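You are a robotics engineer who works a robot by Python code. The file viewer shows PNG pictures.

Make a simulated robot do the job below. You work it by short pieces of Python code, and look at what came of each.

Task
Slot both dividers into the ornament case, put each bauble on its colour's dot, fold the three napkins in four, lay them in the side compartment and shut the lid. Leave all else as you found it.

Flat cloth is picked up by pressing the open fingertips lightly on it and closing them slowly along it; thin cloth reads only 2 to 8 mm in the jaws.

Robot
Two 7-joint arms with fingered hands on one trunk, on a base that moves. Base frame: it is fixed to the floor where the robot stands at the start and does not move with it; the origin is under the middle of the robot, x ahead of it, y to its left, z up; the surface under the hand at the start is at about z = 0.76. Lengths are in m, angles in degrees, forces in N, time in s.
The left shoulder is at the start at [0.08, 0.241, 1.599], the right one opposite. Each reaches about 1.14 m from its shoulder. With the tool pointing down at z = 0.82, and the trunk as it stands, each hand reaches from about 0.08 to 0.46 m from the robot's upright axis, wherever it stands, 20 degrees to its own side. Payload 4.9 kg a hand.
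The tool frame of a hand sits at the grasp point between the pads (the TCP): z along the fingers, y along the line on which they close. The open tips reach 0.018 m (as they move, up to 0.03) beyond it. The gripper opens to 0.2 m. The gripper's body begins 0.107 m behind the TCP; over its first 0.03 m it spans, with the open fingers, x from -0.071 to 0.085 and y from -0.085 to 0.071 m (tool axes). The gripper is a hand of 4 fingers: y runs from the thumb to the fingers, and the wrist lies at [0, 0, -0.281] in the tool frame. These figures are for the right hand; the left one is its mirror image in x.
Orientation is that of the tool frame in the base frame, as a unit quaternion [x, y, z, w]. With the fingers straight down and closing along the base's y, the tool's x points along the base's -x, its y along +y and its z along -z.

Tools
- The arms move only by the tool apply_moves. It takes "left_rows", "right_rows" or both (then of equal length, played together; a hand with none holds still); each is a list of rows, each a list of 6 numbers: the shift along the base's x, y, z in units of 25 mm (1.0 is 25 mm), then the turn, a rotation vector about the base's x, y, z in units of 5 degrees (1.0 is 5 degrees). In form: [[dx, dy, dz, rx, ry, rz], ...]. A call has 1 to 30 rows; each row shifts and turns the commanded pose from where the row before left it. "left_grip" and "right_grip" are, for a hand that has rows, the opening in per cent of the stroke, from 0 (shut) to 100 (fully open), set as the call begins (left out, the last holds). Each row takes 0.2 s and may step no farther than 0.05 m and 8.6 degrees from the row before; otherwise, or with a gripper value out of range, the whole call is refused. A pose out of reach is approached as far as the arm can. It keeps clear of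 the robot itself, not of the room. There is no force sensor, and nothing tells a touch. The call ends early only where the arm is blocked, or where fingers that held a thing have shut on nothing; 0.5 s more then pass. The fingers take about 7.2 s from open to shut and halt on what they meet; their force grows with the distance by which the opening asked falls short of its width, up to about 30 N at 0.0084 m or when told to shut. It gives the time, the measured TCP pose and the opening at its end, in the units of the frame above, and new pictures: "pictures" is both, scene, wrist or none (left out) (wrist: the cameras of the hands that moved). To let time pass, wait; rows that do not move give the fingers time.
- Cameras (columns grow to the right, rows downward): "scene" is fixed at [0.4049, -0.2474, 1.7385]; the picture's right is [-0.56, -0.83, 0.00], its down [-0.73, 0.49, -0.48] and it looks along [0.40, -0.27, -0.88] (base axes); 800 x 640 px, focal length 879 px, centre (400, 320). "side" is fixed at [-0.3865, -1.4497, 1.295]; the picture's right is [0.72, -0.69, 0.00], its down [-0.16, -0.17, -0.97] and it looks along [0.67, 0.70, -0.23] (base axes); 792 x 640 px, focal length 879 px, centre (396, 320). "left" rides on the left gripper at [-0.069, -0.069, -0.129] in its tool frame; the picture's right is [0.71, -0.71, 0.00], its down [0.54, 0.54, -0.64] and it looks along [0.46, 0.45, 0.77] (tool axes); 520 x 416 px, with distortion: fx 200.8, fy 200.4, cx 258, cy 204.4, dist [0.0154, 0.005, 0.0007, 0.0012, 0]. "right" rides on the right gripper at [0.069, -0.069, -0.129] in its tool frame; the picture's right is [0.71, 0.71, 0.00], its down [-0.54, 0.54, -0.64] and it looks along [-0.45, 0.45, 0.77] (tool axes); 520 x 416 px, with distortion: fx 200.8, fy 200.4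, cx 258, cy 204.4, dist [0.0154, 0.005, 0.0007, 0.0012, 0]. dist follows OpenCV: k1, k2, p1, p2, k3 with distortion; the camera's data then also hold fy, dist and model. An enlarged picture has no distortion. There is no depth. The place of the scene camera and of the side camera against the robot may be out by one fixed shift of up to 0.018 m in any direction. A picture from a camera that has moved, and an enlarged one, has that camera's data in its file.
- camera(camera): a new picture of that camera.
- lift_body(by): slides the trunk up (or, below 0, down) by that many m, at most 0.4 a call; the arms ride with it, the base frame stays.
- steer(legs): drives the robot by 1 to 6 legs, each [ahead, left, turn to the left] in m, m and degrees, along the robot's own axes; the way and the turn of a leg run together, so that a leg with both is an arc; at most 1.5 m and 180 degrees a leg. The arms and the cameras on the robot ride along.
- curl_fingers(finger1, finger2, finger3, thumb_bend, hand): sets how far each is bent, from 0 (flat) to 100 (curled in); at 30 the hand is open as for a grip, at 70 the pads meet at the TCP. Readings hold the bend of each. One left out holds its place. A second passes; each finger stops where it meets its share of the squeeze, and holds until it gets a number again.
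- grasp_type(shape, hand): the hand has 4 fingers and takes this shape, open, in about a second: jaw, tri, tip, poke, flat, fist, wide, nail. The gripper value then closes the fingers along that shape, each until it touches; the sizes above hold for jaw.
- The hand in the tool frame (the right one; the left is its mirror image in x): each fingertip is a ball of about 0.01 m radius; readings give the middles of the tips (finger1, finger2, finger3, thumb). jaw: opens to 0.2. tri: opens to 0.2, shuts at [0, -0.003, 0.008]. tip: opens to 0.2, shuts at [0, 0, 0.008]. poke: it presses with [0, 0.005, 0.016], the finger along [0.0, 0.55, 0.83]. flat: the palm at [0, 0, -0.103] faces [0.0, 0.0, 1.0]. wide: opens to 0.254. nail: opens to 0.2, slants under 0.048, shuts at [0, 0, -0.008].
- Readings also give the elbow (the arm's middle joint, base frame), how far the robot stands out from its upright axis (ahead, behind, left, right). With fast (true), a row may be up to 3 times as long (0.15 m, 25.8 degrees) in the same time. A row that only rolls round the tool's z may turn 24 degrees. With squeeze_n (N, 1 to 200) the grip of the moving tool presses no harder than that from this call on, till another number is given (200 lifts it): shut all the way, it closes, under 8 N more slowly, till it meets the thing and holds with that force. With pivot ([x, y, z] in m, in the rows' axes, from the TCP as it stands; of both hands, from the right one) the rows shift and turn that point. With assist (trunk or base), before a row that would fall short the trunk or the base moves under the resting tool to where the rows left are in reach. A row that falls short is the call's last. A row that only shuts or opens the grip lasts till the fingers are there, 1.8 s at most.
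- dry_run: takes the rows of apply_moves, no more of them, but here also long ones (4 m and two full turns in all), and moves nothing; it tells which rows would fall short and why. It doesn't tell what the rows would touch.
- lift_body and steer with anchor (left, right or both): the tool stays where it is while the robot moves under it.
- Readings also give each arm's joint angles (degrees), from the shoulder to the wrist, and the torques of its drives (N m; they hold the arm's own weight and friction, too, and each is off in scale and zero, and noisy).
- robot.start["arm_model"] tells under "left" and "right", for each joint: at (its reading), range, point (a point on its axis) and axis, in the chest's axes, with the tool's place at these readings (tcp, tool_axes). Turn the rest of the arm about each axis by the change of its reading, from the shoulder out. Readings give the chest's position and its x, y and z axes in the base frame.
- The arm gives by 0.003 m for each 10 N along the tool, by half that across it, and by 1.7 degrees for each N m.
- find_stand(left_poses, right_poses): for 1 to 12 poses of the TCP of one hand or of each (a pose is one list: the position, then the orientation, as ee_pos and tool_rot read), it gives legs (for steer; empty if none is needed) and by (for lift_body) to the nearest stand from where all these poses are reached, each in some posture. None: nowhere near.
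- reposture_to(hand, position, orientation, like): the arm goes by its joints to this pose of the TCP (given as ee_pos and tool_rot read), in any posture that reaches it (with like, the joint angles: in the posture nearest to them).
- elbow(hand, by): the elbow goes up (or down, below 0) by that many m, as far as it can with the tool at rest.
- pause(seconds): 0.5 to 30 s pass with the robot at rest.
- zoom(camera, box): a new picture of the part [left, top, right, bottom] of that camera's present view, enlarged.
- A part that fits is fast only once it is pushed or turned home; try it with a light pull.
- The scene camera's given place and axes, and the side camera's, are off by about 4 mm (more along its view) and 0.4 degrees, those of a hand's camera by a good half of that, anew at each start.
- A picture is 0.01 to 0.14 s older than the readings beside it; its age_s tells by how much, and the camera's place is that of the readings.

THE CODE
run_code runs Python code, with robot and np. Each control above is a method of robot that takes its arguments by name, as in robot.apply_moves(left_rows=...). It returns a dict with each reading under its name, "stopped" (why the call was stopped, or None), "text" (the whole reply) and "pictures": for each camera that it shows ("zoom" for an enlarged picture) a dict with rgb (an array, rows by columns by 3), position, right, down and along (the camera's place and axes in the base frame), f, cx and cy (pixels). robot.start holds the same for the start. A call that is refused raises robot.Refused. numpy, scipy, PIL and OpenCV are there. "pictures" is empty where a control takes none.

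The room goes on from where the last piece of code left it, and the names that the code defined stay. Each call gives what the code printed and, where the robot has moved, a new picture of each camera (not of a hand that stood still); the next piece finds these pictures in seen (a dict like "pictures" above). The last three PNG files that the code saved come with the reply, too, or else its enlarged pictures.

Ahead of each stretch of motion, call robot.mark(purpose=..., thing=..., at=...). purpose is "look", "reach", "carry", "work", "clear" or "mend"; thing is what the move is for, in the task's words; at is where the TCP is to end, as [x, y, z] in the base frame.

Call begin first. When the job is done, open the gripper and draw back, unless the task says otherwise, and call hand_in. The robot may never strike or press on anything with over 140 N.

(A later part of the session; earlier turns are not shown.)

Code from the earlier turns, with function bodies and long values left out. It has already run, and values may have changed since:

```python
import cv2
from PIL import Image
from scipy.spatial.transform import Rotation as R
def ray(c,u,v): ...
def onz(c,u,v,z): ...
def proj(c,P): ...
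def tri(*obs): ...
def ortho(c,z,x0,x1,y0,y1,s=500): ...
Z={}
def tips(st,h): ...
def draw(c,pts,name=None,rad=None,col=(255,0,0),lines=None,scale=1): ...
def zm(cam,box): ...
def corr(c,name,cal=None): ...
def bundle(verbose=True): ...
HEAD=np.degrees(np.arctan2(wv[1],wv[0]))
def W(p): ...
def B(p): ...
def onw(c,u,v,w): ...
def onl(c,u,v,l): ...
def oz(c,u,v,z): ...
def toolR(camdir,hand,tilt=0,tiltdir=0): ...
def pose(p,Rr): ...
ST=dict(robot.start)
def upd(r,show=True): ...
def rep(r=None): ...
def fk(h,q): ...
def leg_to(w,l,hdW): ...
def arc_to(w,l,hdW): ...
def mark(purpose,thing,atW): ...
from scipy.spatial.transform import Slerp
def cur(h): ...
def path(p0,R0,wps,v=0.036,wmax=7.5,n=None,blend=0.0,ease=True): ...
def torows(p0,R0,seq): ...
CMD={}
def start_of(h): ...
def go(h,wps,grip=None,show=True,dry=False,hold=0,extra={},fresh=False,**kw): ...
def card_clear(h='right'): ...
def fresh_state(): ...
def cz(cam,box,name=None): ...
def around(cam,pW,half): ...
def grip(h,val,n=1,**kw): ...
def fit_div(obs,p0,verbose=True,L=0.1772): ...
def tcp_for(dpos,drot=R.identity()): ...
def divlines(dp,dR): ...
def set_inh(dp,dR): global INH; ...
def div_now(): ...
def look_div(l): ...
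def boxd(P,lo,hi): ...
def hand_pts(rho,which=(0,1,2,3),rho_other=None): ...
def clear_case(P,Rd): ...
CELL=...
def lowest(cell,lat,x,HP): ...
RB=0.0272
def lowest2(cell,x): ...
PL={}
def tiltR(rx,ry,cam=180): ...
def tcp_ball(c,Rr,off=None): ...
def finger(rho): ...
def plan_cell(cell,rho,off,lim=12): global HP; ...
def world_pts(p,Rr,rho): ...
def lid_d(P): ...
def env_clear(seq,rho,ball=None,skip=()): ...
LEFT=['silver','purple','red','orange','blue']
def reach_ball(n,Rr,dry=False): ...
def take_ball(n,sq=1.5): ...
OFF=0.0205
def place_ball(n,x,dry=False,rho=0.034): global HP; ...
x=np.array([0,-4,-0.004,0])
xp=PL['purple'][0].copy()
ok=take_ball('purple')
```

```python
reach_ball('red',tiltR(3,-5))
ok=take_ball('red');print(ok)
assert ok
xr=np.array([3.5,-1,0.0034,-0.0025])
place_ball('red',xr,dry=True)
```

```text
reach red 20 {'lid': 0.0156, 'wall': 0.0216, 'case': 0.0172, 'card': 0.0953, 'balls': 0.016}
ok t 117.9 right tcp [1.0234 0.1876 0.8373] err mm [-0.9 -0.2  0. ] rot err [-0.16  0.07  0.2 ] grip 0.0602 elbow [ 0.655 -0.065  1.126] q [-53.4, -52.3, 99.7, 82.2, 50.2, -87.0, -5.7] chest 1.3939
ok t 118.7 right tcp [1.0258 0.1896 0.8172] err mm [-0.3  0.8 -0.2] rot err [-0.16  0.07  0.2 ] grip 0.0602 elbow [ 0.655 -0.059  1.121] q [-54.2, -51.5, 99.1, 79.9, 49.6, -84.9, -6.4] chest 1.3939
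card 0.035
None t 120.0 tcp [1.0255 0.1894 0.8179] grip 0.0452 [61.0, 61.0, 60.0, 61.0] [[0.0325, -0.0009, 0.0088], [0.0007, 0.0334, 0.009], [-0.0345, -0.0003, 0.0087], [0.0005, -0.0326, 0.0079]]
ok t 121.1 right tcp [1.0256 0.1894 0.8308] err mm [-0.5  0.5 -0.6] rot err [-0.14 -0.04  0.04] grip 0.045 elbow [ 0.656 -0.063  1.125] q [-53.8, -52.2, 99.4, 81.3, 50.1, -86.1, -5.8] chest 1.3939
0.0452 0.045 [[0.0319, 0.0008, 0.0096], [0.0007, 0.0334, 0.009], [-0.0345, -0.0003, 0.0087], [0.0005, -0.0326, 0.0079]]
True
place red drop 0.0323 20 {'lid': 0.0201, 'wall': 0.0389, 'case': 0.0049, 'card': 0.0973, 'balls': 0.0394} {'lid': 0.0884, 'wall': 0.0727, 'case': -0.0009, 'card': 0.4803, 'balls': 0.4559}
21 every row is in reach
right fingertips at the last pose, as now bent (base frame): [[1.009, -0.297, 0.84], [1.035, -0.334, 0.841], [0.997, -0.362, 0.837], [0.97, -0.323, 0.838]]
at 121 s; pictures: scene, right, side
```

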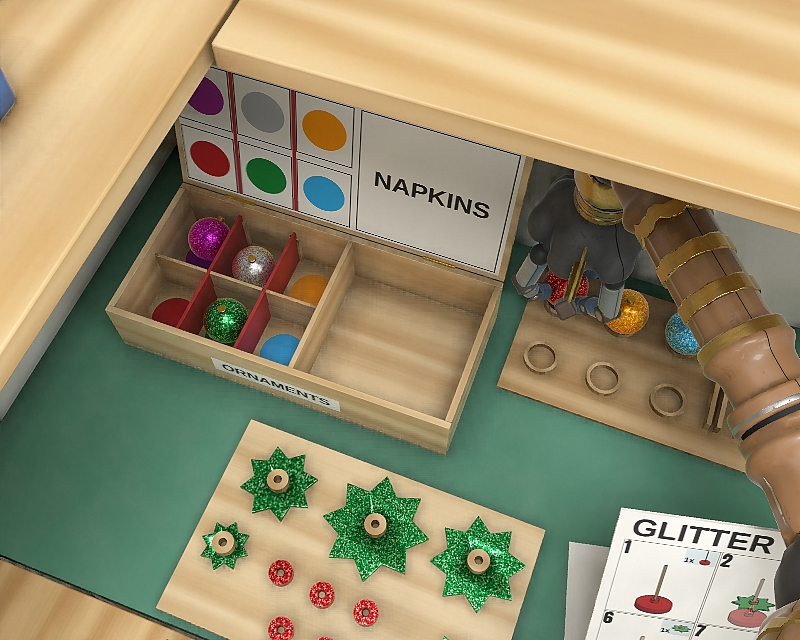

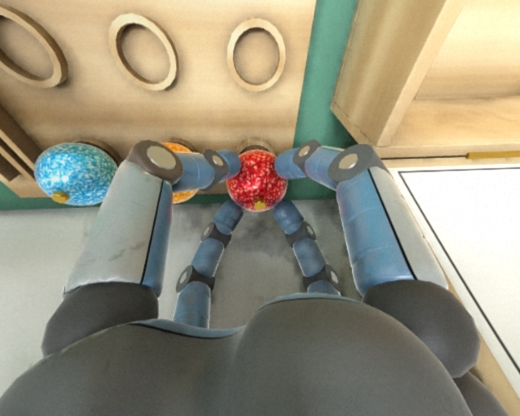

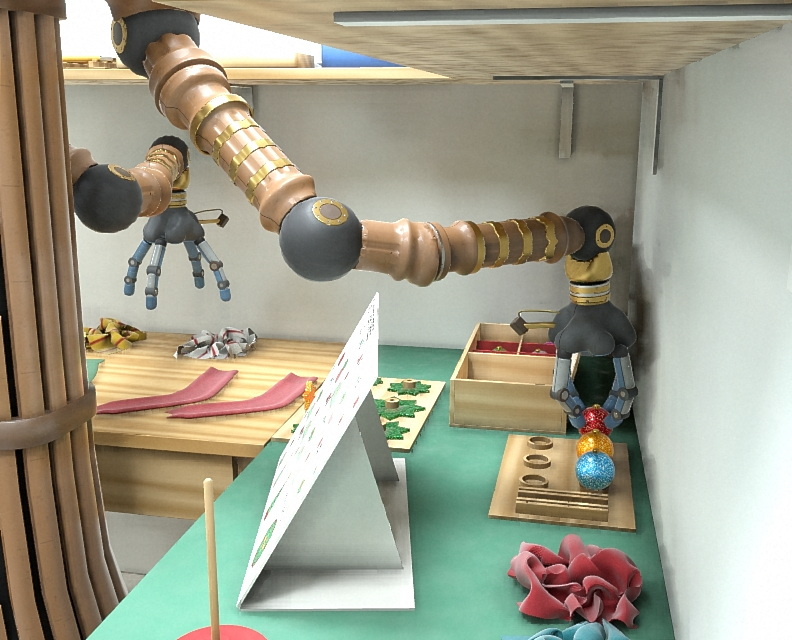

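```python
place_ball('red',np.array([3.0,0,0.0034,-0.0037]))
reach_ball('orange',tiltR(-2,-5))
ok=take_ball('orange');print(ok)
assert ok
xo=np.array([-2.5,-2,-0.004,0.003])
place_ball('orange',xo,dry=True)
```

```text
place red drop 0.0299 20 {'lid': 0.0201, 'wall': 0.039, 'case': 0.005, 'card': 0.0973, 'balls': 0.0394} {'lid': 0.0867, 'wall': 0.0726, 'case': -0.0009, 'card': 0.481, 'balls': 0.4545}
ok t 125.5 right tcp [0.8444 0.6319 0.8542] err mm [-0.3  0.3 -0.7] rot err [0.1  0.03 0.3 ] grip 0.045 elbow [0.706 0.221 1.14 ] q [-100.8, -53.7, 107.2, 73.6, 51.1, -90.5, 30.3] chest 1.3942
ok t 126.1 right tcp [0.8454 0.6315 0.8455] err mm [0.7 0.  0.6] rot err [ 0.23 -0.07  0.29] grip 0.045 elbow [0.705 0.221 1.137] q [-100.8, -53.3, 106.9, 72.8, 50.8, -89.4, 29.9] chest 1.3943
[[0.0309, 0.0011, 0.0095], [-0.0002, 0.0323, 0.0077], [-0.0342, -0.0003, 0.0092], [0.0005, -0.0326, 0.0079]]
ok t 127.2 right tcp [0.8452 0.6313 0.8459] err mm [ 0.5 -0.2 -0. ] rot err [0.1  0.03 0.3 ] grip 0.0508 elbow [0.705 0.221 1.137] q [-100.8, -53.4, 107.0, 72.9, 50.9, -89.5, 29.9] chest 1.3942
ok t 128.4 right tcp [0.8446 0.6325 0.8844] err mm [-0.1  1.  -0.5] rot err [0.1  0.03 0.3 ] grip 0.0512 elbow [0.715 0.219 1.15 ] q [-100.2, -55.3, 107.7, 76.2, 52.5, -92.9, 31.6] chest 1.3942
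reach orange 19 {'lid': 0.0543, 'wall': 0.0231, 'case': 0.0239, 'card': 0.0982, 'balls': 0.0173}
ok t 132.3 right tcp [1.0234 0.1128 0.8379] err mm [ 0.5 -0.5  0.4] rot err [-0.12  0.22  0.12] grip 0.062 elbow [ 0.64  -0.093  1.129] q [-48.6, -53.0, 98.6, 82.7, 47.5, -89.5, -9.5] chest 1.3933
ok t 133.3 right tcp [1.025  0.1129 0.8176] err mm [0.4 0.2 0. ] rot err [-0.11  0.1   0.13] grip 0.062 elbow [ 0.639 -0.087  1.124] q [-49.1, -52.2, 97.9, 80.5, 46.8, -87.4, -10.1] chest 1.3933
card 0.036
None t 134.6 tcp [1.0252 0.1128 0.8175] grip 0.0462 [61.0, 61.0, 61.0, 60.0] [[0.0328, -0.0001, 0.0076], [0.0002, 0.033, 0.0081], [-0.0332, 0.0003, 0.008], [0.0002, -0.0329, 0.0083]]
ok t 136.0 right tcp [1.0246 0.1124 0.8316] err mm [ 0.  -0.3  0. ] rot err [-0.21 -0.02  0.12] grip 0.0462 elbow [ 0.64  -0.091  1.128] q [-48.7, -52.9, 98.3, 81.9, 47.4, -88.6, -9.6] chest 1.3933
0.0462 0.0462 [[0.0328, -0.0001, 0.0076], [0.0005, 0.0323, 0.0087], [-0.0332, 0.0003, 0.008], [0.0002, -0.0329, 0.0083]]
True
place orange drop 0.0294 17 {'lid': 0.0103, 'wall': 0.0386, 'case': 0.0053, 'card': 0.0945, 'balls': 0.0427} {'lid': 0.0076, 'wall': 0.1183, 'case': -0.0008, 'card': 0.3848, 'balls': 0.3842}
17 every row is in reach
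right fingertips at the last pose, as now bent (base frame): [[0.94, -0.446, 0.835], [0.966, -0.484, 0.835], [0.929, -0.511, 0.838], [0.902, -0.473, 0.837]]
at 136 s; pictures: scene, right, side
```

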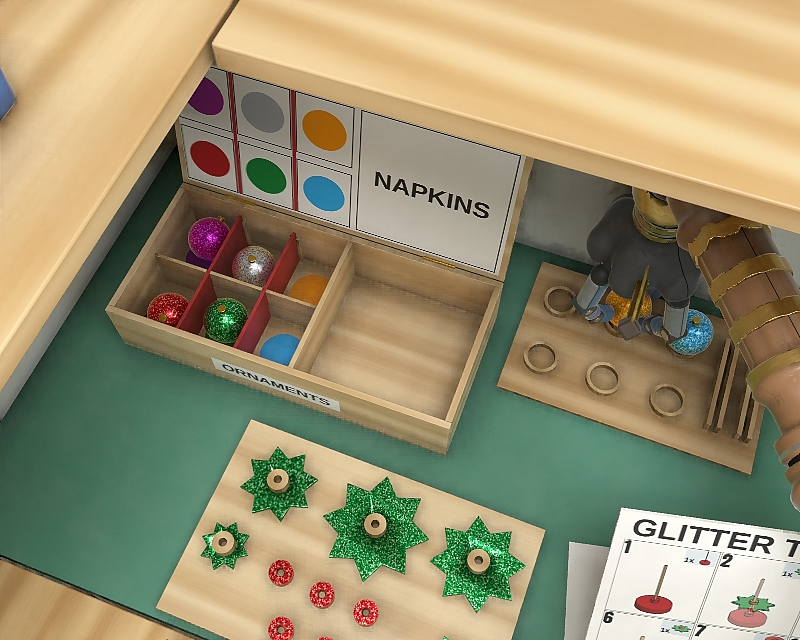

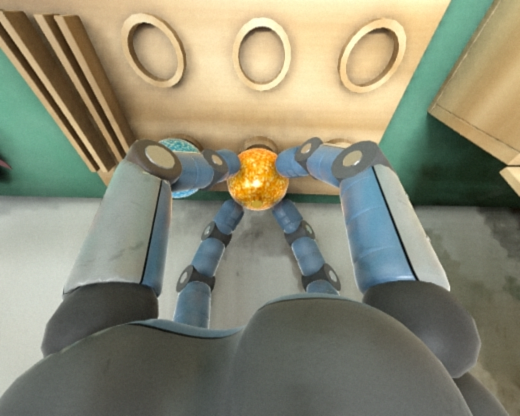

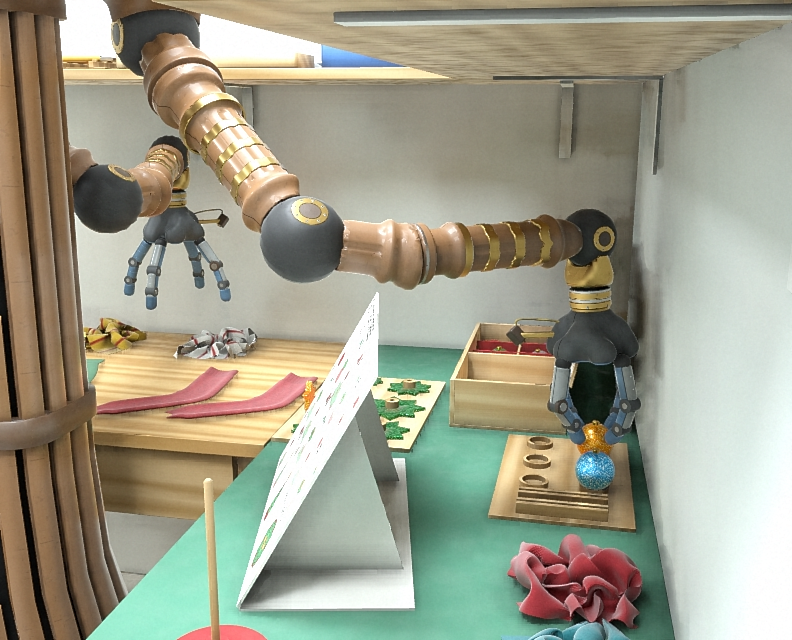

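```python
place_ball('orange',xo)
reach_ball('blue',tiltR(-4,-5))
ok=take_ball('blue');print(ok)
assert ok
xb=np.array([-4,-1,0.004,0.002])
place_ball('blue',xb,dry=True)
zm('right',[0,60,200,300]);
```

```text
place orange drop 0.0294 17 {'lid': 0.0103, 'wall': 0.0386, 'case': 0.0053, 'card': 0.0945, 'balls': 0.0427} {'lid': 0.0076, 'wall': 0.1183, 'case': -0.0008, 'card': 0.3848, 'balls': 0.3842}
ok t 139.9 right tcp [0.928  0.4919 0.8546] err mm [0.5 0.2 0.2] rot err [-0.31 -0.09 -0.03] grip 0.0462 elbow [0.715 0.138 1.134] q [-87.7, -52.9, 105.9, 76.9, 47.2, -95.8, 20.5] chest 1.394
ok t 141.3 right tcp [0.9275 0.4919 0.8448] err mm [-0.1  0.2  0.4] rot err [-0.19 -0.08 -0.03] grip 0.0462 elbow [0.713 0.138 1.131] q [-87.7, -52.5, 105.5, 76.3, 46.8, -94.8, 20.3] chest 1.394
[[0.0328, -0.0001, 0.0076], [0.0005, 0.0323, 0.0087], [-0.0332, 0.0003, 0.008], [0.0002, -0.0329, 0.0083]]
ok t 142.3 right tcp [0.9277 0.4924 0.8452] err mm [ 0.1  0.7 -0.2] rot err [-0.19 -0.08 -0.03] grip 0.0527 elbow [0.714 0.139 1.131] q [-87.8, -52.6, 105.5, 76.2, 46.9, -94.9, 20.4] chest 1.3939
ok t 143.4 right tcp [0.9248 0.4925 0.8846] err mm [0.3 0.8 0.2] rot err [-0.19 -0.08 -0.03] grip 0.0532 elbow [0.722 0.133 1.143] q [-87.1, -54.4, 106.4, 80.1, 48.6, -98.6, 22.1] chest 1.3939
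reach blue 18 {'lid': 0.0318, 'wall': 0.0243, 'case': 0.0236, 'card': 0.0574, 'balls': 9.0}
ok t 147.0 right tcp [1.022  0.0368 0.838 ] err mm [ 0.5 -0.3  0.7] rot err [0.16 0.18 0.21] grip 0.0602 elbow [ 0.622 -0.129  1.144] q [-42.6, -55.5, 95.7, 82.0, 49.2, -87.7, -14.2] chest 1.3937
ok t 148.0 right tcp [1.0236 0.035  0.8179] err mm [ 0.3 -0.6  0.5] rot err [-0.05 -0.07  0.21] grip 0.0602 elbow [ 0.621 -0.124  1.138] q [-42.9, -54.6, 94.9, 80.0, 48.3, -85.6, -14.8] chest 1.3936
card 0.044
None t 149.3 tcp [1.0236 0.035  0.8179] grip 0.0473 [61.0, 61.0, 61.0, 60.0] [[0.0337, -0.0001, 0.0081], [0.0002, 0.0336, 0.0078], [-0.0319, -0.0002, 0.0087], [0.0005, -0.0337, 0.0075]]
ok t 150.5 right tcp [1.0236 0.0358 0.8318] err mm [0.3 0.1 0.4] rot err [ 0.06 -0.06  0.29] grip 0.047 elbow [ 0.622 -0.128  1.143] q [-42.7, -55.3, 95.3, 81.4, 48.8, -86.9, -14.2] chest 1.3936
0.0473 0.047 [[0.0337, -0.0001, 0.0081], [0.0002, 0.0336, 0.0078], [-0.0319, -0.0002, 0.0087], [0.0005, -0.0337, 0.0075]]
True
place blue drop 0.0287 19 {'lid': 0.0749, 'wall': 0.0405, 'case': 0.0049, 'card': 0.0592, 'balls': 9.0} {'lid': 0.087, 'wall': 0.1978, 'case': -0.0008, 'card': 0.3594, 'balls': 9.0}
19 every row is in reach
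right fingertips at the last pose, as now bent (base frame): [[0.892, -0.379, 0.833], [0.919, -0.417, 0.834], [0.881, -0.443, 0.837], [0.854, -0.406, 0.837]]
at 150 s; pictures: scene, right, side, 239_zoom.png
```

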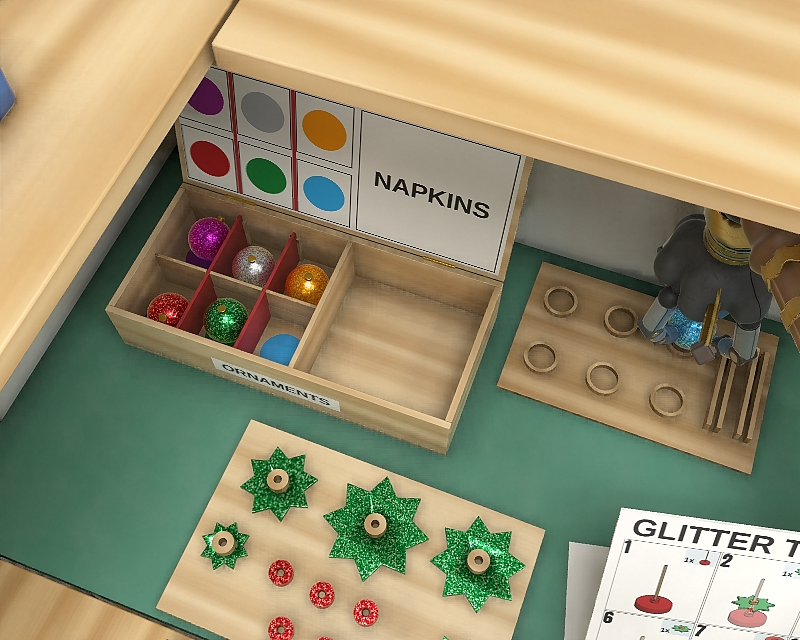

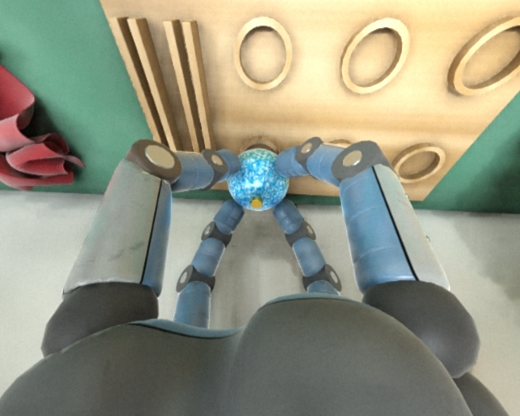

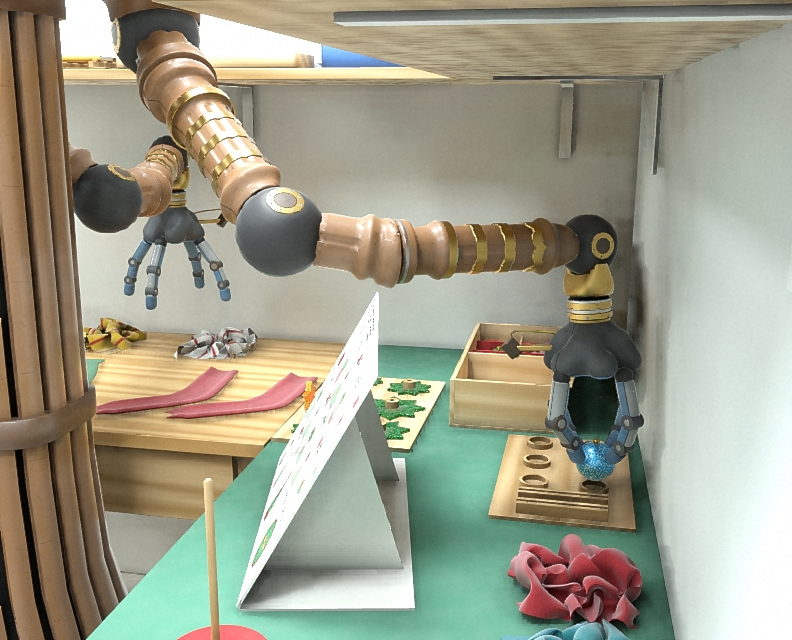

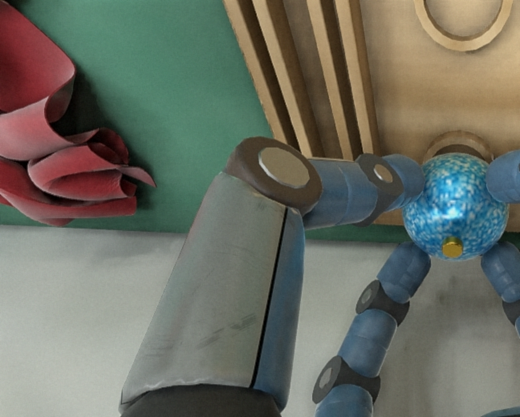

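```python
place_ball('blue',xb)
import os,glob
fs=sorted(os.listdir('.'));print(len(fs),[f for f in fs if 'right' in f][:40])
Z['h2']=cz('right',[100,60,420,260]);
```

```text
place blue drop 0.0287 19 {'lid': 0.0749, 'wall': 0.0405, 'case': 0.0049, 'card': 0.0592, 'balls': 9.0} {'lid': 0.087, 'wall': 0.1978, 'case': -0.0008, 'card': 0.3594, 'balls': 9.0}
ok t 154.7 right tcp [0.8446 0.4917 0.854 ] err mm [-0.3  0.5  0.3] rot err [-0.05 -0.04  0.13] grip 0.0473 elbow [0.702 0.117 1.117] q [-83.9, -50.8, 99.1, 89.3, 48.1, -100.1, 30.2] chest 1.3942
ok t 155.4 right tcp [0.8452 0.4919 0.8439] err mm [0.3 0.7 0.2] rot err [-0.05 -0.04  0.13] grip 0.0473 elbow [0.7   0.118 1.114] q [-83.9, -50.4, 98.7, 88.4, 47.7, -99.2, 29.9] chest 1.3942
[[0.0337, -0.0001, 0.0081], [0.0002, 0.0336, 0.0078], [-0.0319, -0.0002, 0.0087], [0.0005, -0.0337, 0.0075]]
ok t 156.4 right tcp [0.8452 0.4915 0.8447] err mm [0.2 0.3 0. ] rot err [-0.05 -0.04  0.13] grip 0.0532 elbow [0.7   0.117 1.114] q [-83.8, -50.4, 98.7, 88.5, 47.7, -99.2, 29.9] chest 1.3942
ok t 157.3 right tcp [0.8447 0.492  0.8838] err mm [-0.3  0.7  0.1] rot err [-0.05 -0.04  0.13] grip 0.053 elbow [0.708 0.117 1.123] q [-84.0, -51.7, 101.2, 91.6, 49.1, -103.3, 30.9] chest 1.394
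14 []
at 157 s; pictures: scene, right, side, 245_zoom.png
```

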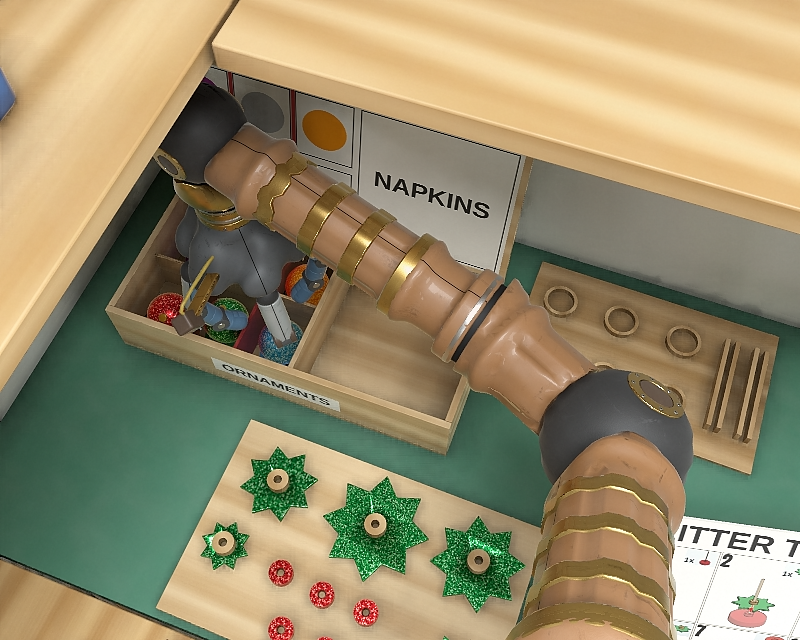

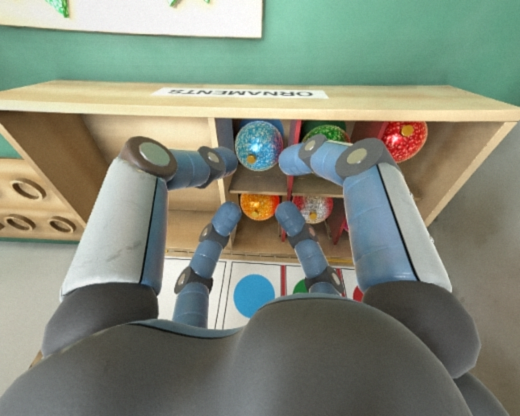

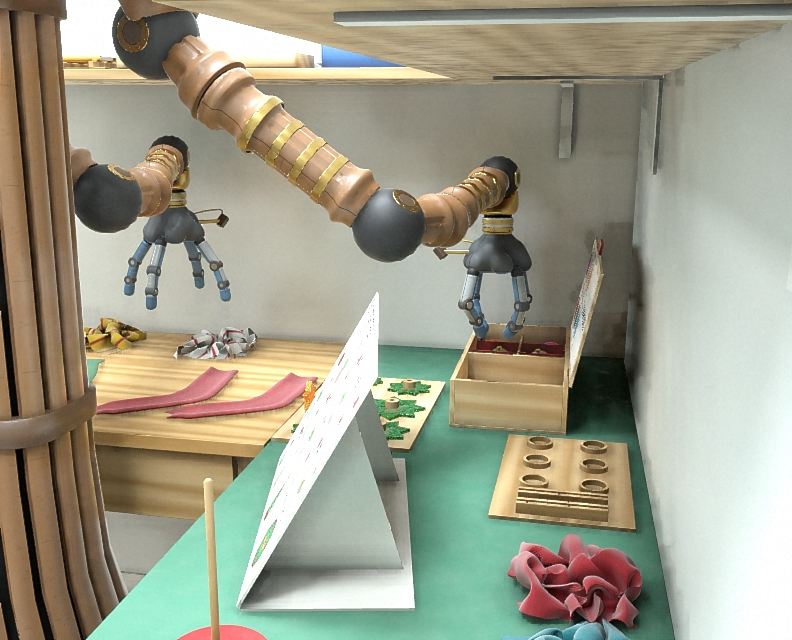

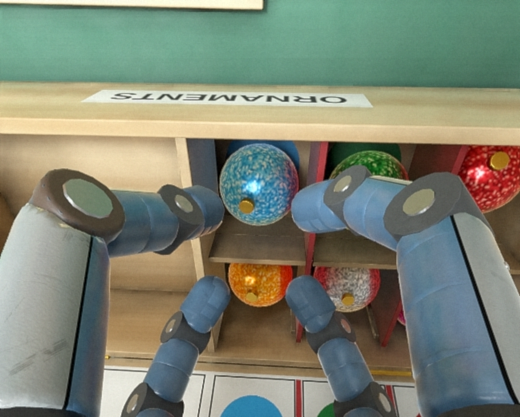

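```python
Z['l6']=cz('left',[0,235,90,365])
Z['l7']=cz('left',[250,270,370,340])
Z['l8']=cz('left',[430,130,520,290])
print(W(Z['l6']['position']),W(Z['l6']['along']))
```

```text
[0.237  0.614  1.0425] [-0.4706 -0.4417 -0.7638]
at 157 s; pictures: 247_zoom.png, 248_zoom.png, 249_zoom.png
```

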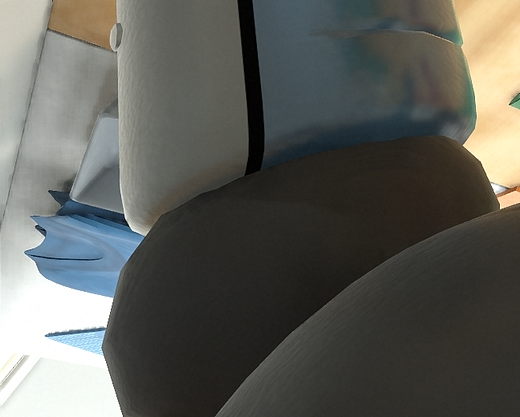

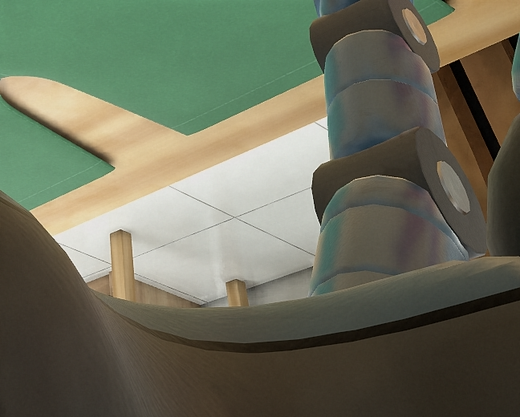

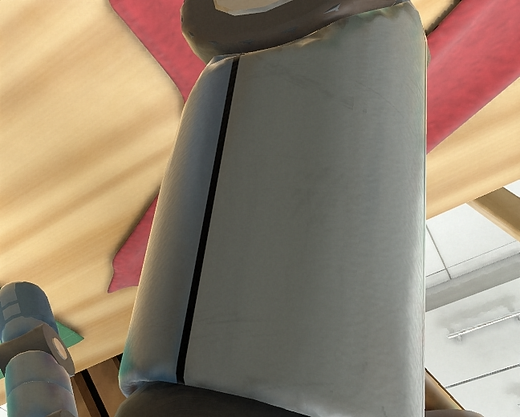

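```python
def go2(wl,wr,gl=None,gr=None,dry=False,n=None,hold=0,extra={},show=True,**kw):
    pl,ql=start_of('left');pr,qr=start_of('right')
    N=n or max(len(path(pl,ql,wl,**kw)),len(path(pr,qr,wr,**kw)))
    sl=path(pl,ql,wl,n=N,**kw);sr=path(pr,qr,wr,n=N,**kw);sl+=[sl[-1]]*hold;sr+=[sr[-1]]*hold
    return play(sl,sr,gl,gr,dry,extra,show)
def play(sl,sr,gl=None,gr=None,dry=False,extra={},show=True):
    rl=torows(*start_of('left'),sl);rr=torows(*start_of('right'),sr)
    if dry:
        r=robot.dry_run(left_rows=rl[:30],right_rows=rr[:30]);print(len(rl),r['text']);return r
    for i in range(0,len(rl),30):
        a=dict(left_rows=rl[i:i+30],right_rows=rr[i:i+30]);a.update(extra)
        if i==0 and gl is not None: a['left_grip']=float(gl)
        if i==0 and gr is not None: a['right_grip']=float(gr)
        r=upd(robot.apply_moves(**a),False)
        if r['stopped']: break
    if r['stopped']: CMD.clear()
    else: CMD['left']=sl[-1];CMD['right']=sr[-1]
    if show:
        print('STOPPED '+str(r['stopped']) if r['stopped'] else 'ok','t',ST['time'],'chest',ST['chest position'][2])
        for h,s in(('left',sl),('right',sr)):
            p,q=cur(h);print(' ',h,'tcp',p,'err mm',((p-s[-1][0])*1000).round(1),'rot',round(np.degrees((q*s[-1][1].inv()).magnitude()),1),'grip',ST[h+'_grip_width'],'elbow',W(ST[h+'_elbow']).round(3),'q',ST[h+'_joint angles'])
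    return r
def lean(q,tilt,dirW):
    t=np.radians(dirW+HEAD);return R.from_rotvec(np.array([np.sin(t),-np.cos(t),0])*np.radians(tilt))*q
def rob(a,b,z):
    x,y,hd=ST['robot x, y, heading'];h=np.radians(hd)
    return W([x+a*np.cos(h)-b*np.sin(h),y+a*np.sin(h)+b*np.cos(h),z])
ql=lean(cur('left')[1],48,195);qr=lean(toolR(190,'right'),45,22)
pl=rob(0.44,0.27,1.02);pr=rob(0.46,-0.47,0.985);print(pl,pr)
wl=[(pl,ql)];wr=[([0.81,0.49,0.925],None),(pr,qr)]
go2(wl,wr,dry=True,v=0.04,blend=0.7)
```

```text
[-0.1485  0.5033  1.02  ] [0.5918 0.4979 0.985 ]
10 right hand would fall short: row 10 (row 10: joint 2, 6 at its end (1 is at the shoulder); short by 0.008 m and 2.0 degrees; another posture of the arm reaches the last pose; with assist the robot looks for a place from which the rows are in reach)
left fingertips at the last pose, as now bent (base frame): [[0.405, 0.481, 0.992], [0.288, 0.484, 1.094], [0.237, 0.347, 1.039], [0.355, 0.344, 0.937]]
right fingertips at the last pose, as now bent (base frame): [[0.757, -0.17, 0.965], [0.781, -0.198, 1.001], [0.747, -0.236, 0.993], [0.724, -0.208, 0.958]]
at 157 s; pictures: scene, side
```

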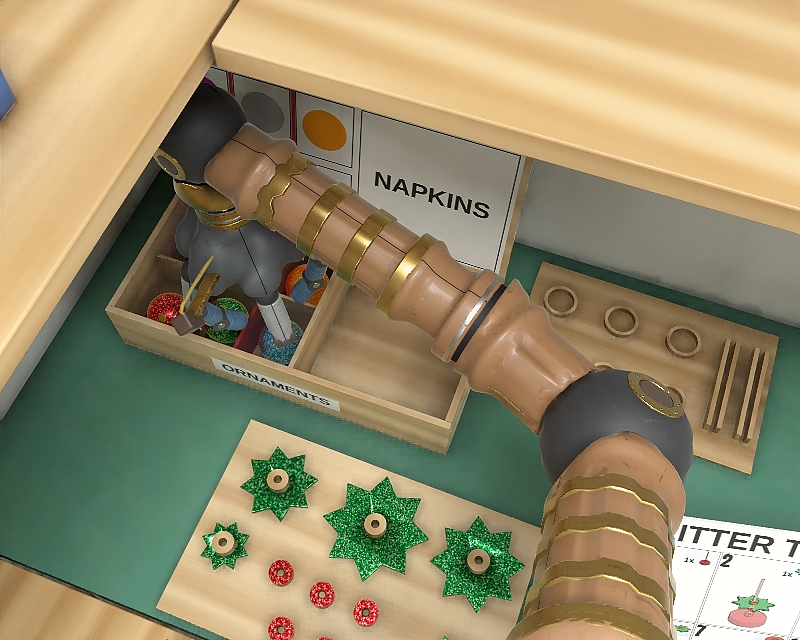

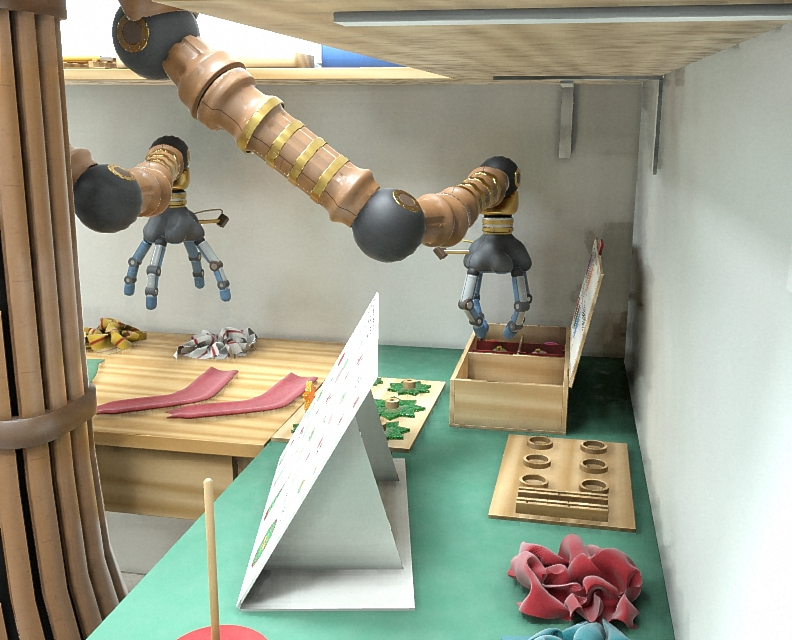

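```python
qr=lean(toolR(262,'right'),45,88);pr=rob(0.55,-0.36,0.985);print(pr)
wr=[([0.80,0.5,0.925],Slerp([0,1],R.concatenate([cur('right')[1],qr]))(0.1)),(pr,qr)]
r=go2(wl,wr,dry=True,v=0.04,blend=0.7)
if 'every row' in r['text']:
    mark('look','napkins',pr)
    go2(wl,wr,v=0.04,blend=0.7,gr=60,extra=dict(squeeze_n=200))
    zm('left',[130,0,390,208]);
```

```text
[0.4849 0.5916 0.985 ]
14 every row is in reach
left fingertips at the last pose, as now bent (base frame): [[0.406, 0.481, 0.992], [0.288, 0.484, 1.094], [0.238, 0.347, 1.04], [0.355, 0.344, 0.938]]
right fingertips at the last pose, as now bent (base frame): [[0.74, -0.041, 0.964], [0.773, -0.026, 1.0], [0.797, -0.07, 0.996], [0.764, -0.085, 0.96]]
ok t 161.2 chest 1.394
  left tcp [-0.149   0.5026  1.0215] err mm [-0.5 -0.7  1.5] rot 0.3 grip 0.2 elbow [0.21  0.186 1.107] q [-87.4, 50.3, 93.0, 122.4, -100.0, -92.5, 50.9]
  right tcp [0.4853 0.5921 0.9859] err mm [0.3 0.4 0.9] rot 0.3 grip 0.1197 elbow [0.679 0.039 1.101] q [-71.0, -51.5, 63.0, 141.9, 19.4, -69.0, -1.3]
at 161 s; pictures: scene, right, left, side, 254_zoom.png
```

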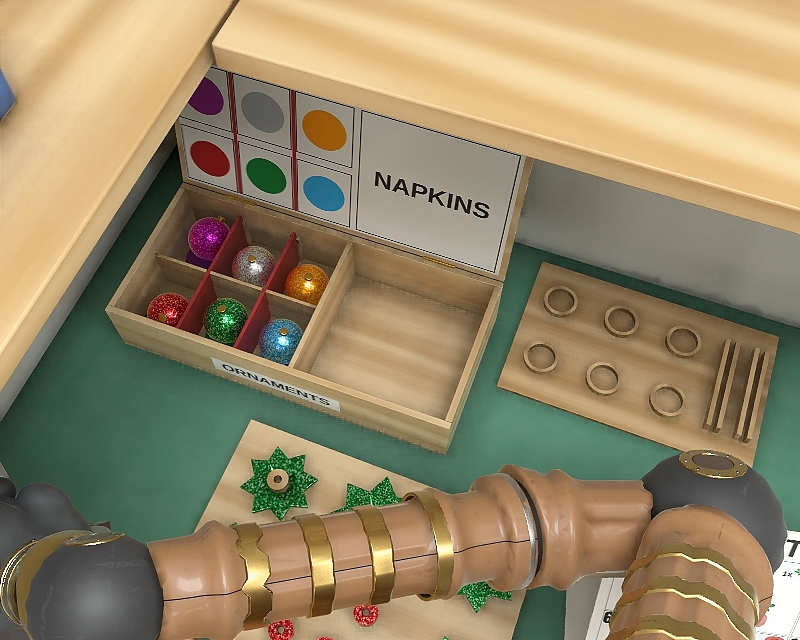

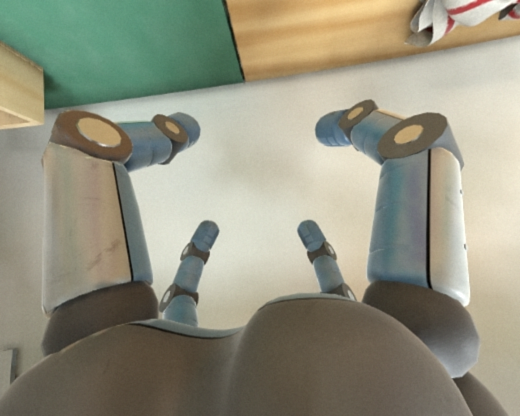

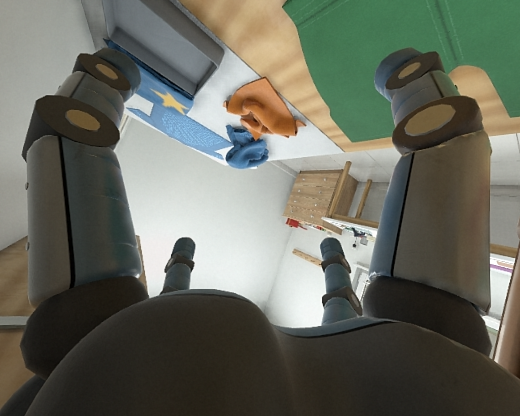

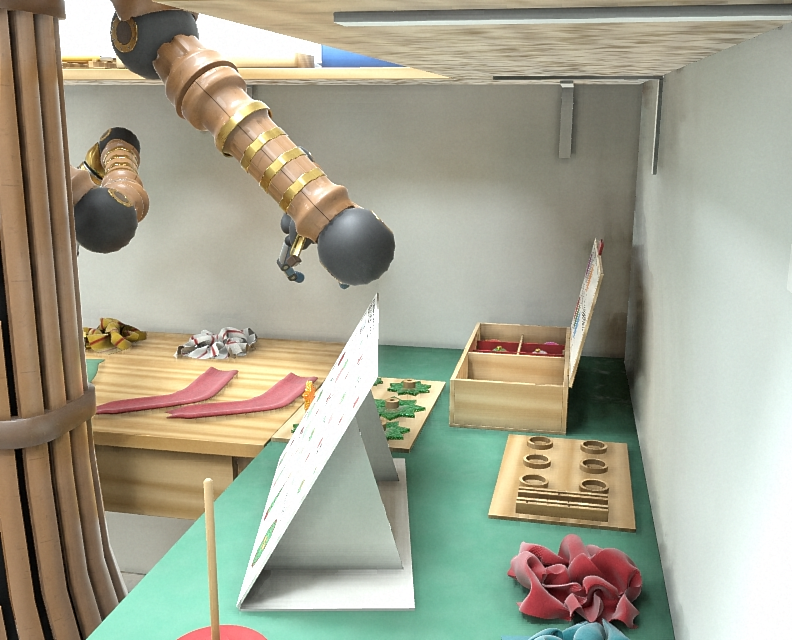

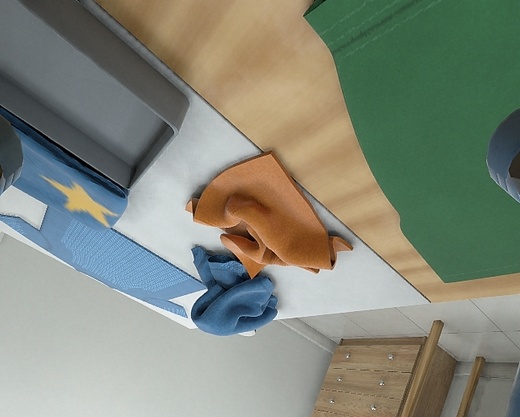

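```python
def upright(c,name,W_=900,H_=640,dirW=None,el=-20,f=None):
    "re-render a picture with a level horizon"
    a=W(c['along']) if dirW is None else None
    if dirW is None:
        _,d=ray(c,c['rgb'].shape[1]/2,c['rgb'].shape[0]/2);a=W(d);dirW=np.degrees(np.arctan2(a[1],a[0]));el=np.degrees(np.arcsin(a[2]))
    f=f or c['f']*1.4
    az=np.radians(dirW);e=np.radians(el)
    al=B([np.cos(az)*np.cos(e),np.sin(az)*np.cos(e),np.sin(e)]);ri=B([np.sin(az),-np.cos(az),0]);dn=np.cross(al,ri)
    U,V=np.meshgrid(np.arange(W_)-W_/2,np.arange(H_)-H_/2)
    D=al+U[...,None]/f*ri+V[...,None]/f*dn
    uv=proj(c,c['position']+D.reshape(-1,3)).reshape(H_,W_,2).astype(np.float32)
    im=cv2.remap(c['rgb'],uv[...,0],uv[...,1],cv2.INTER_CUBIC);im[(D@c['along'])<0.2]=0
    Image.fromarray(im).save(name)
    return dict(position=c['position'],right=ri,down=dn,along=al,f=f,cx=W_/2,cy=H_/2,rgb=im)
U1=upright(cz('left',[270,150,410,290]),'a.png')
U2=upright(cz('left',[440,130,520,330]),'b.png')
zc=around('scene',[0.887,0.56,0.80],0.11);draw(zc,[B(list(CELL[n])+[0.793]) for n in CELL],'c.png',RB,col=(255,255,0));
```

```text
at 161 s; pictures: a.png, b.png, c.png
```

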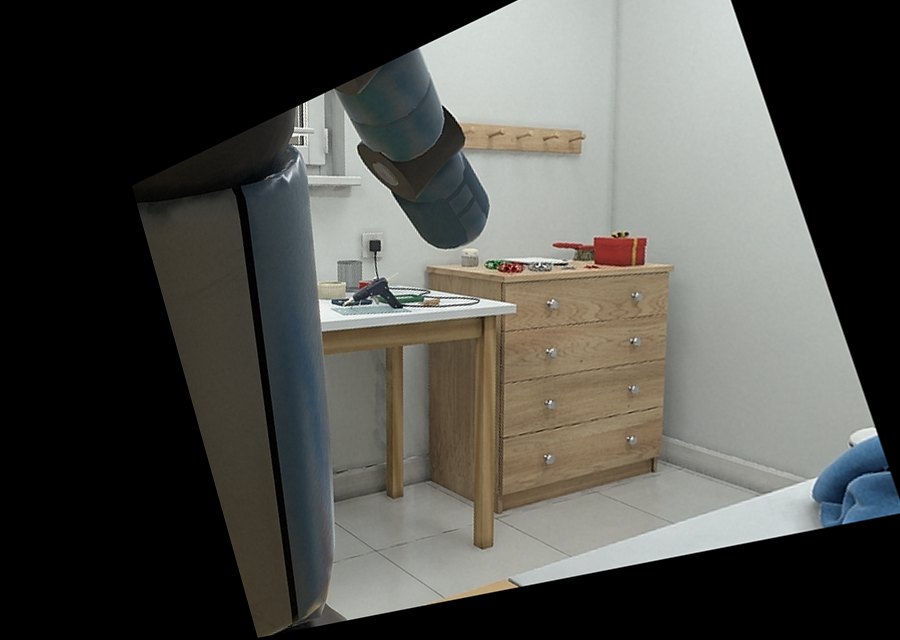

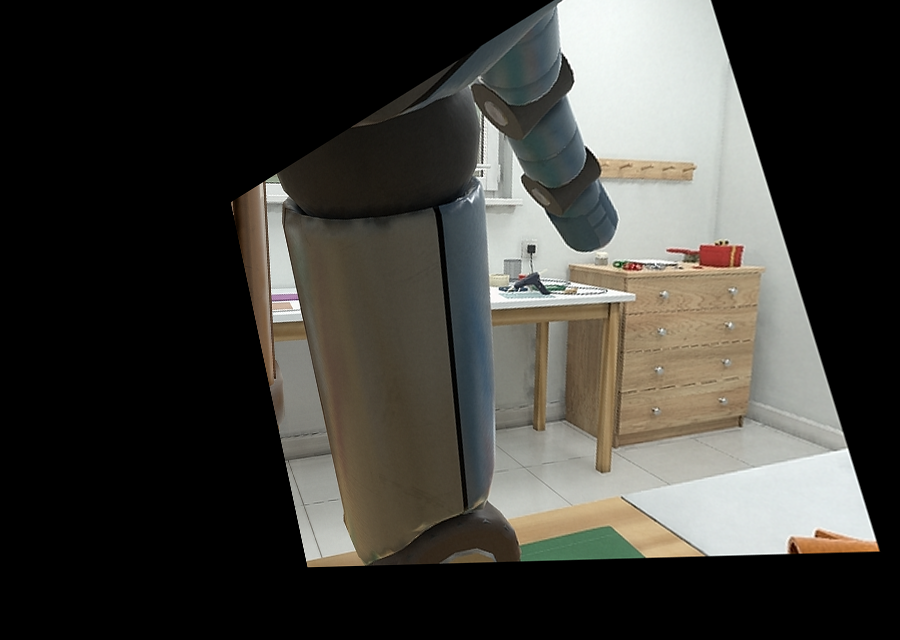

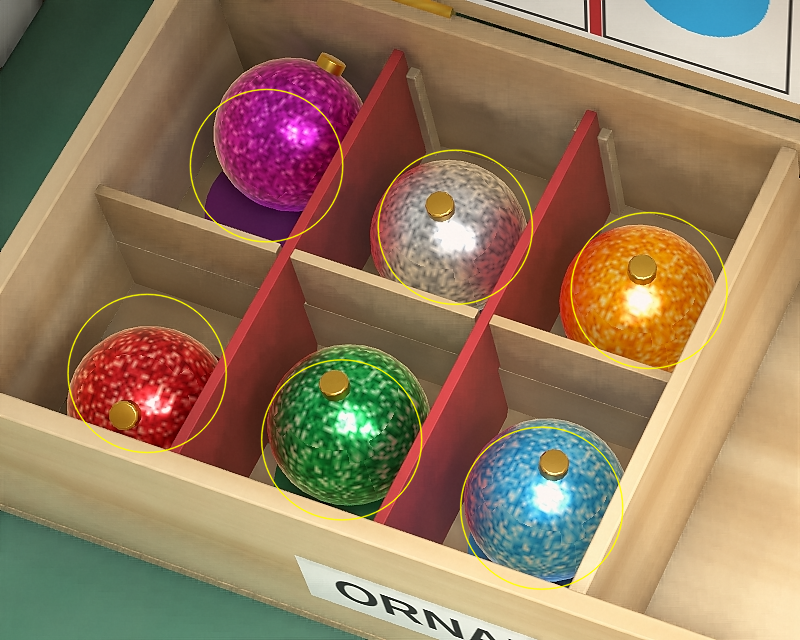

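```python
mark('look','napkins',[0.63,-0.6,1.2])
r=upd(robot.steer(legs=[[-0.30,0.05,0]]));CMD.clear()
assert not r['stopped']
r=upd(robot.lift_body(by=0.2))
print(r['stands out'])
```

```text
t 163.7 base W [ 0.047 -0.245] hd 87.9 chest z 1.394
left tcp [-0.2093  0.1988  1.0219] grip 0.2 elbow [ 0.151 -0.116  1.107] q [-87.5, 50.3, 93.1, 122.5, -99.9, -92.5, 50.9]
right tcp [0.4248 0.2888 0.9859] grip 0.1197 elbow [ 0.619 -0.263  1.101] q [-70.8, -51.5, 62.8, 142.0, 19.3, -68.9, -1.3]
t 166.8 base W [ 0.047 -0.245] hd 87.9 chest z 1.5936
left tcp [-0.2088  0.2     1.2212] grip 0.2 elbow [ 0.151 -0.116  1.306] q [-87.5, 50.3, 93.1, 122.5, -100.0, -92.6, 50.9]
right tcp [0.4258 0.29   1.1849] grip 0.1197 elbow [ 0.619 -0.263  1.3  ] q [-70.8, -51.5, 62.9, 142.0, 19.4, -68.9, -1.4]
[0.61, 0.3, 0.37, 0.67]
at 167 s; pictures: scene, right, left, side
```

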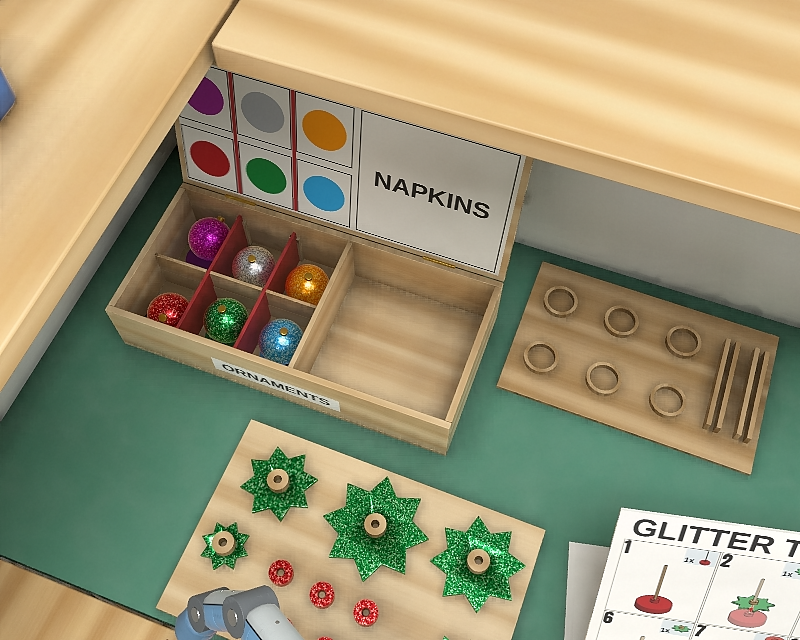

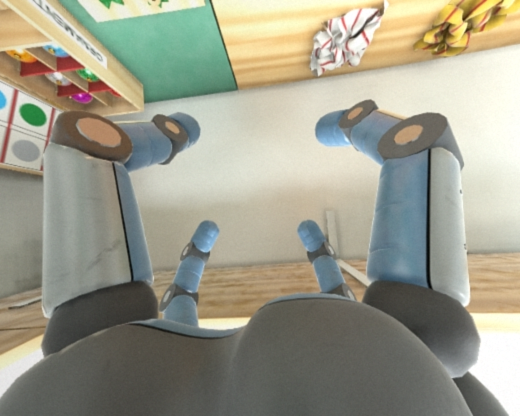

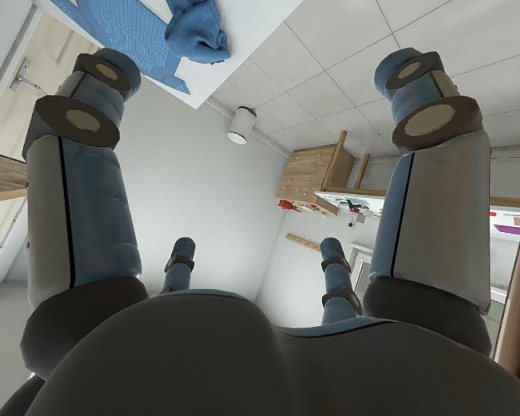

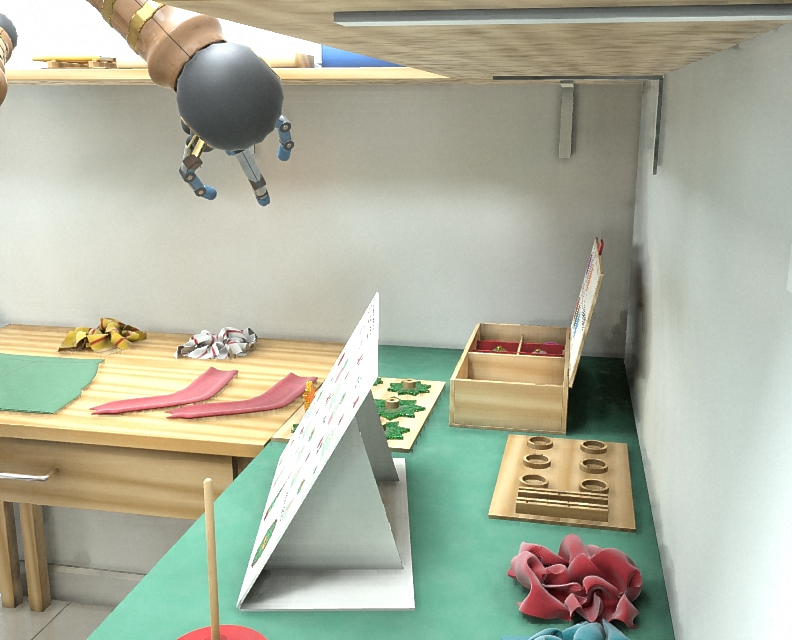

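```python
U1=upright(cz('left',[440,170,520,270]),'c.png')
r=upd(robot.steer(legs=[[0,0,-110]]));CMD.clear()
def pic(cam): return corr(robot.camera(camera=cam)['pictures'][cam],cam)
U2=upright(cz('right',[0,0,520,416]),'a.png',f=420)
U3=upright(cz('left',[0,0,520,416]),'b.png',f=420)
```

```text
t 171.9 base W [ 0.045 -0.251] hd -22.7 chest z 1.5936
left tcp [ 0.5578 -0.1709  1.2216] grip 0.2 elbow [ 0.134 -0.394  1.306] q [-87.5, 50.3, 93.0, 122.5, -100.0, -92.5, 50.8]
right tcp [ 0.416  -0.7954  1.1852] grip 0.1197 elbow [-0.17  -0.779  1.3  ] q [-70.8, -51.4, 62.9, 142.0, 19.3, -69.0, -1.4]
at 172 s; pictures: scene, right, left, side, c.png, a.png, b.png
```

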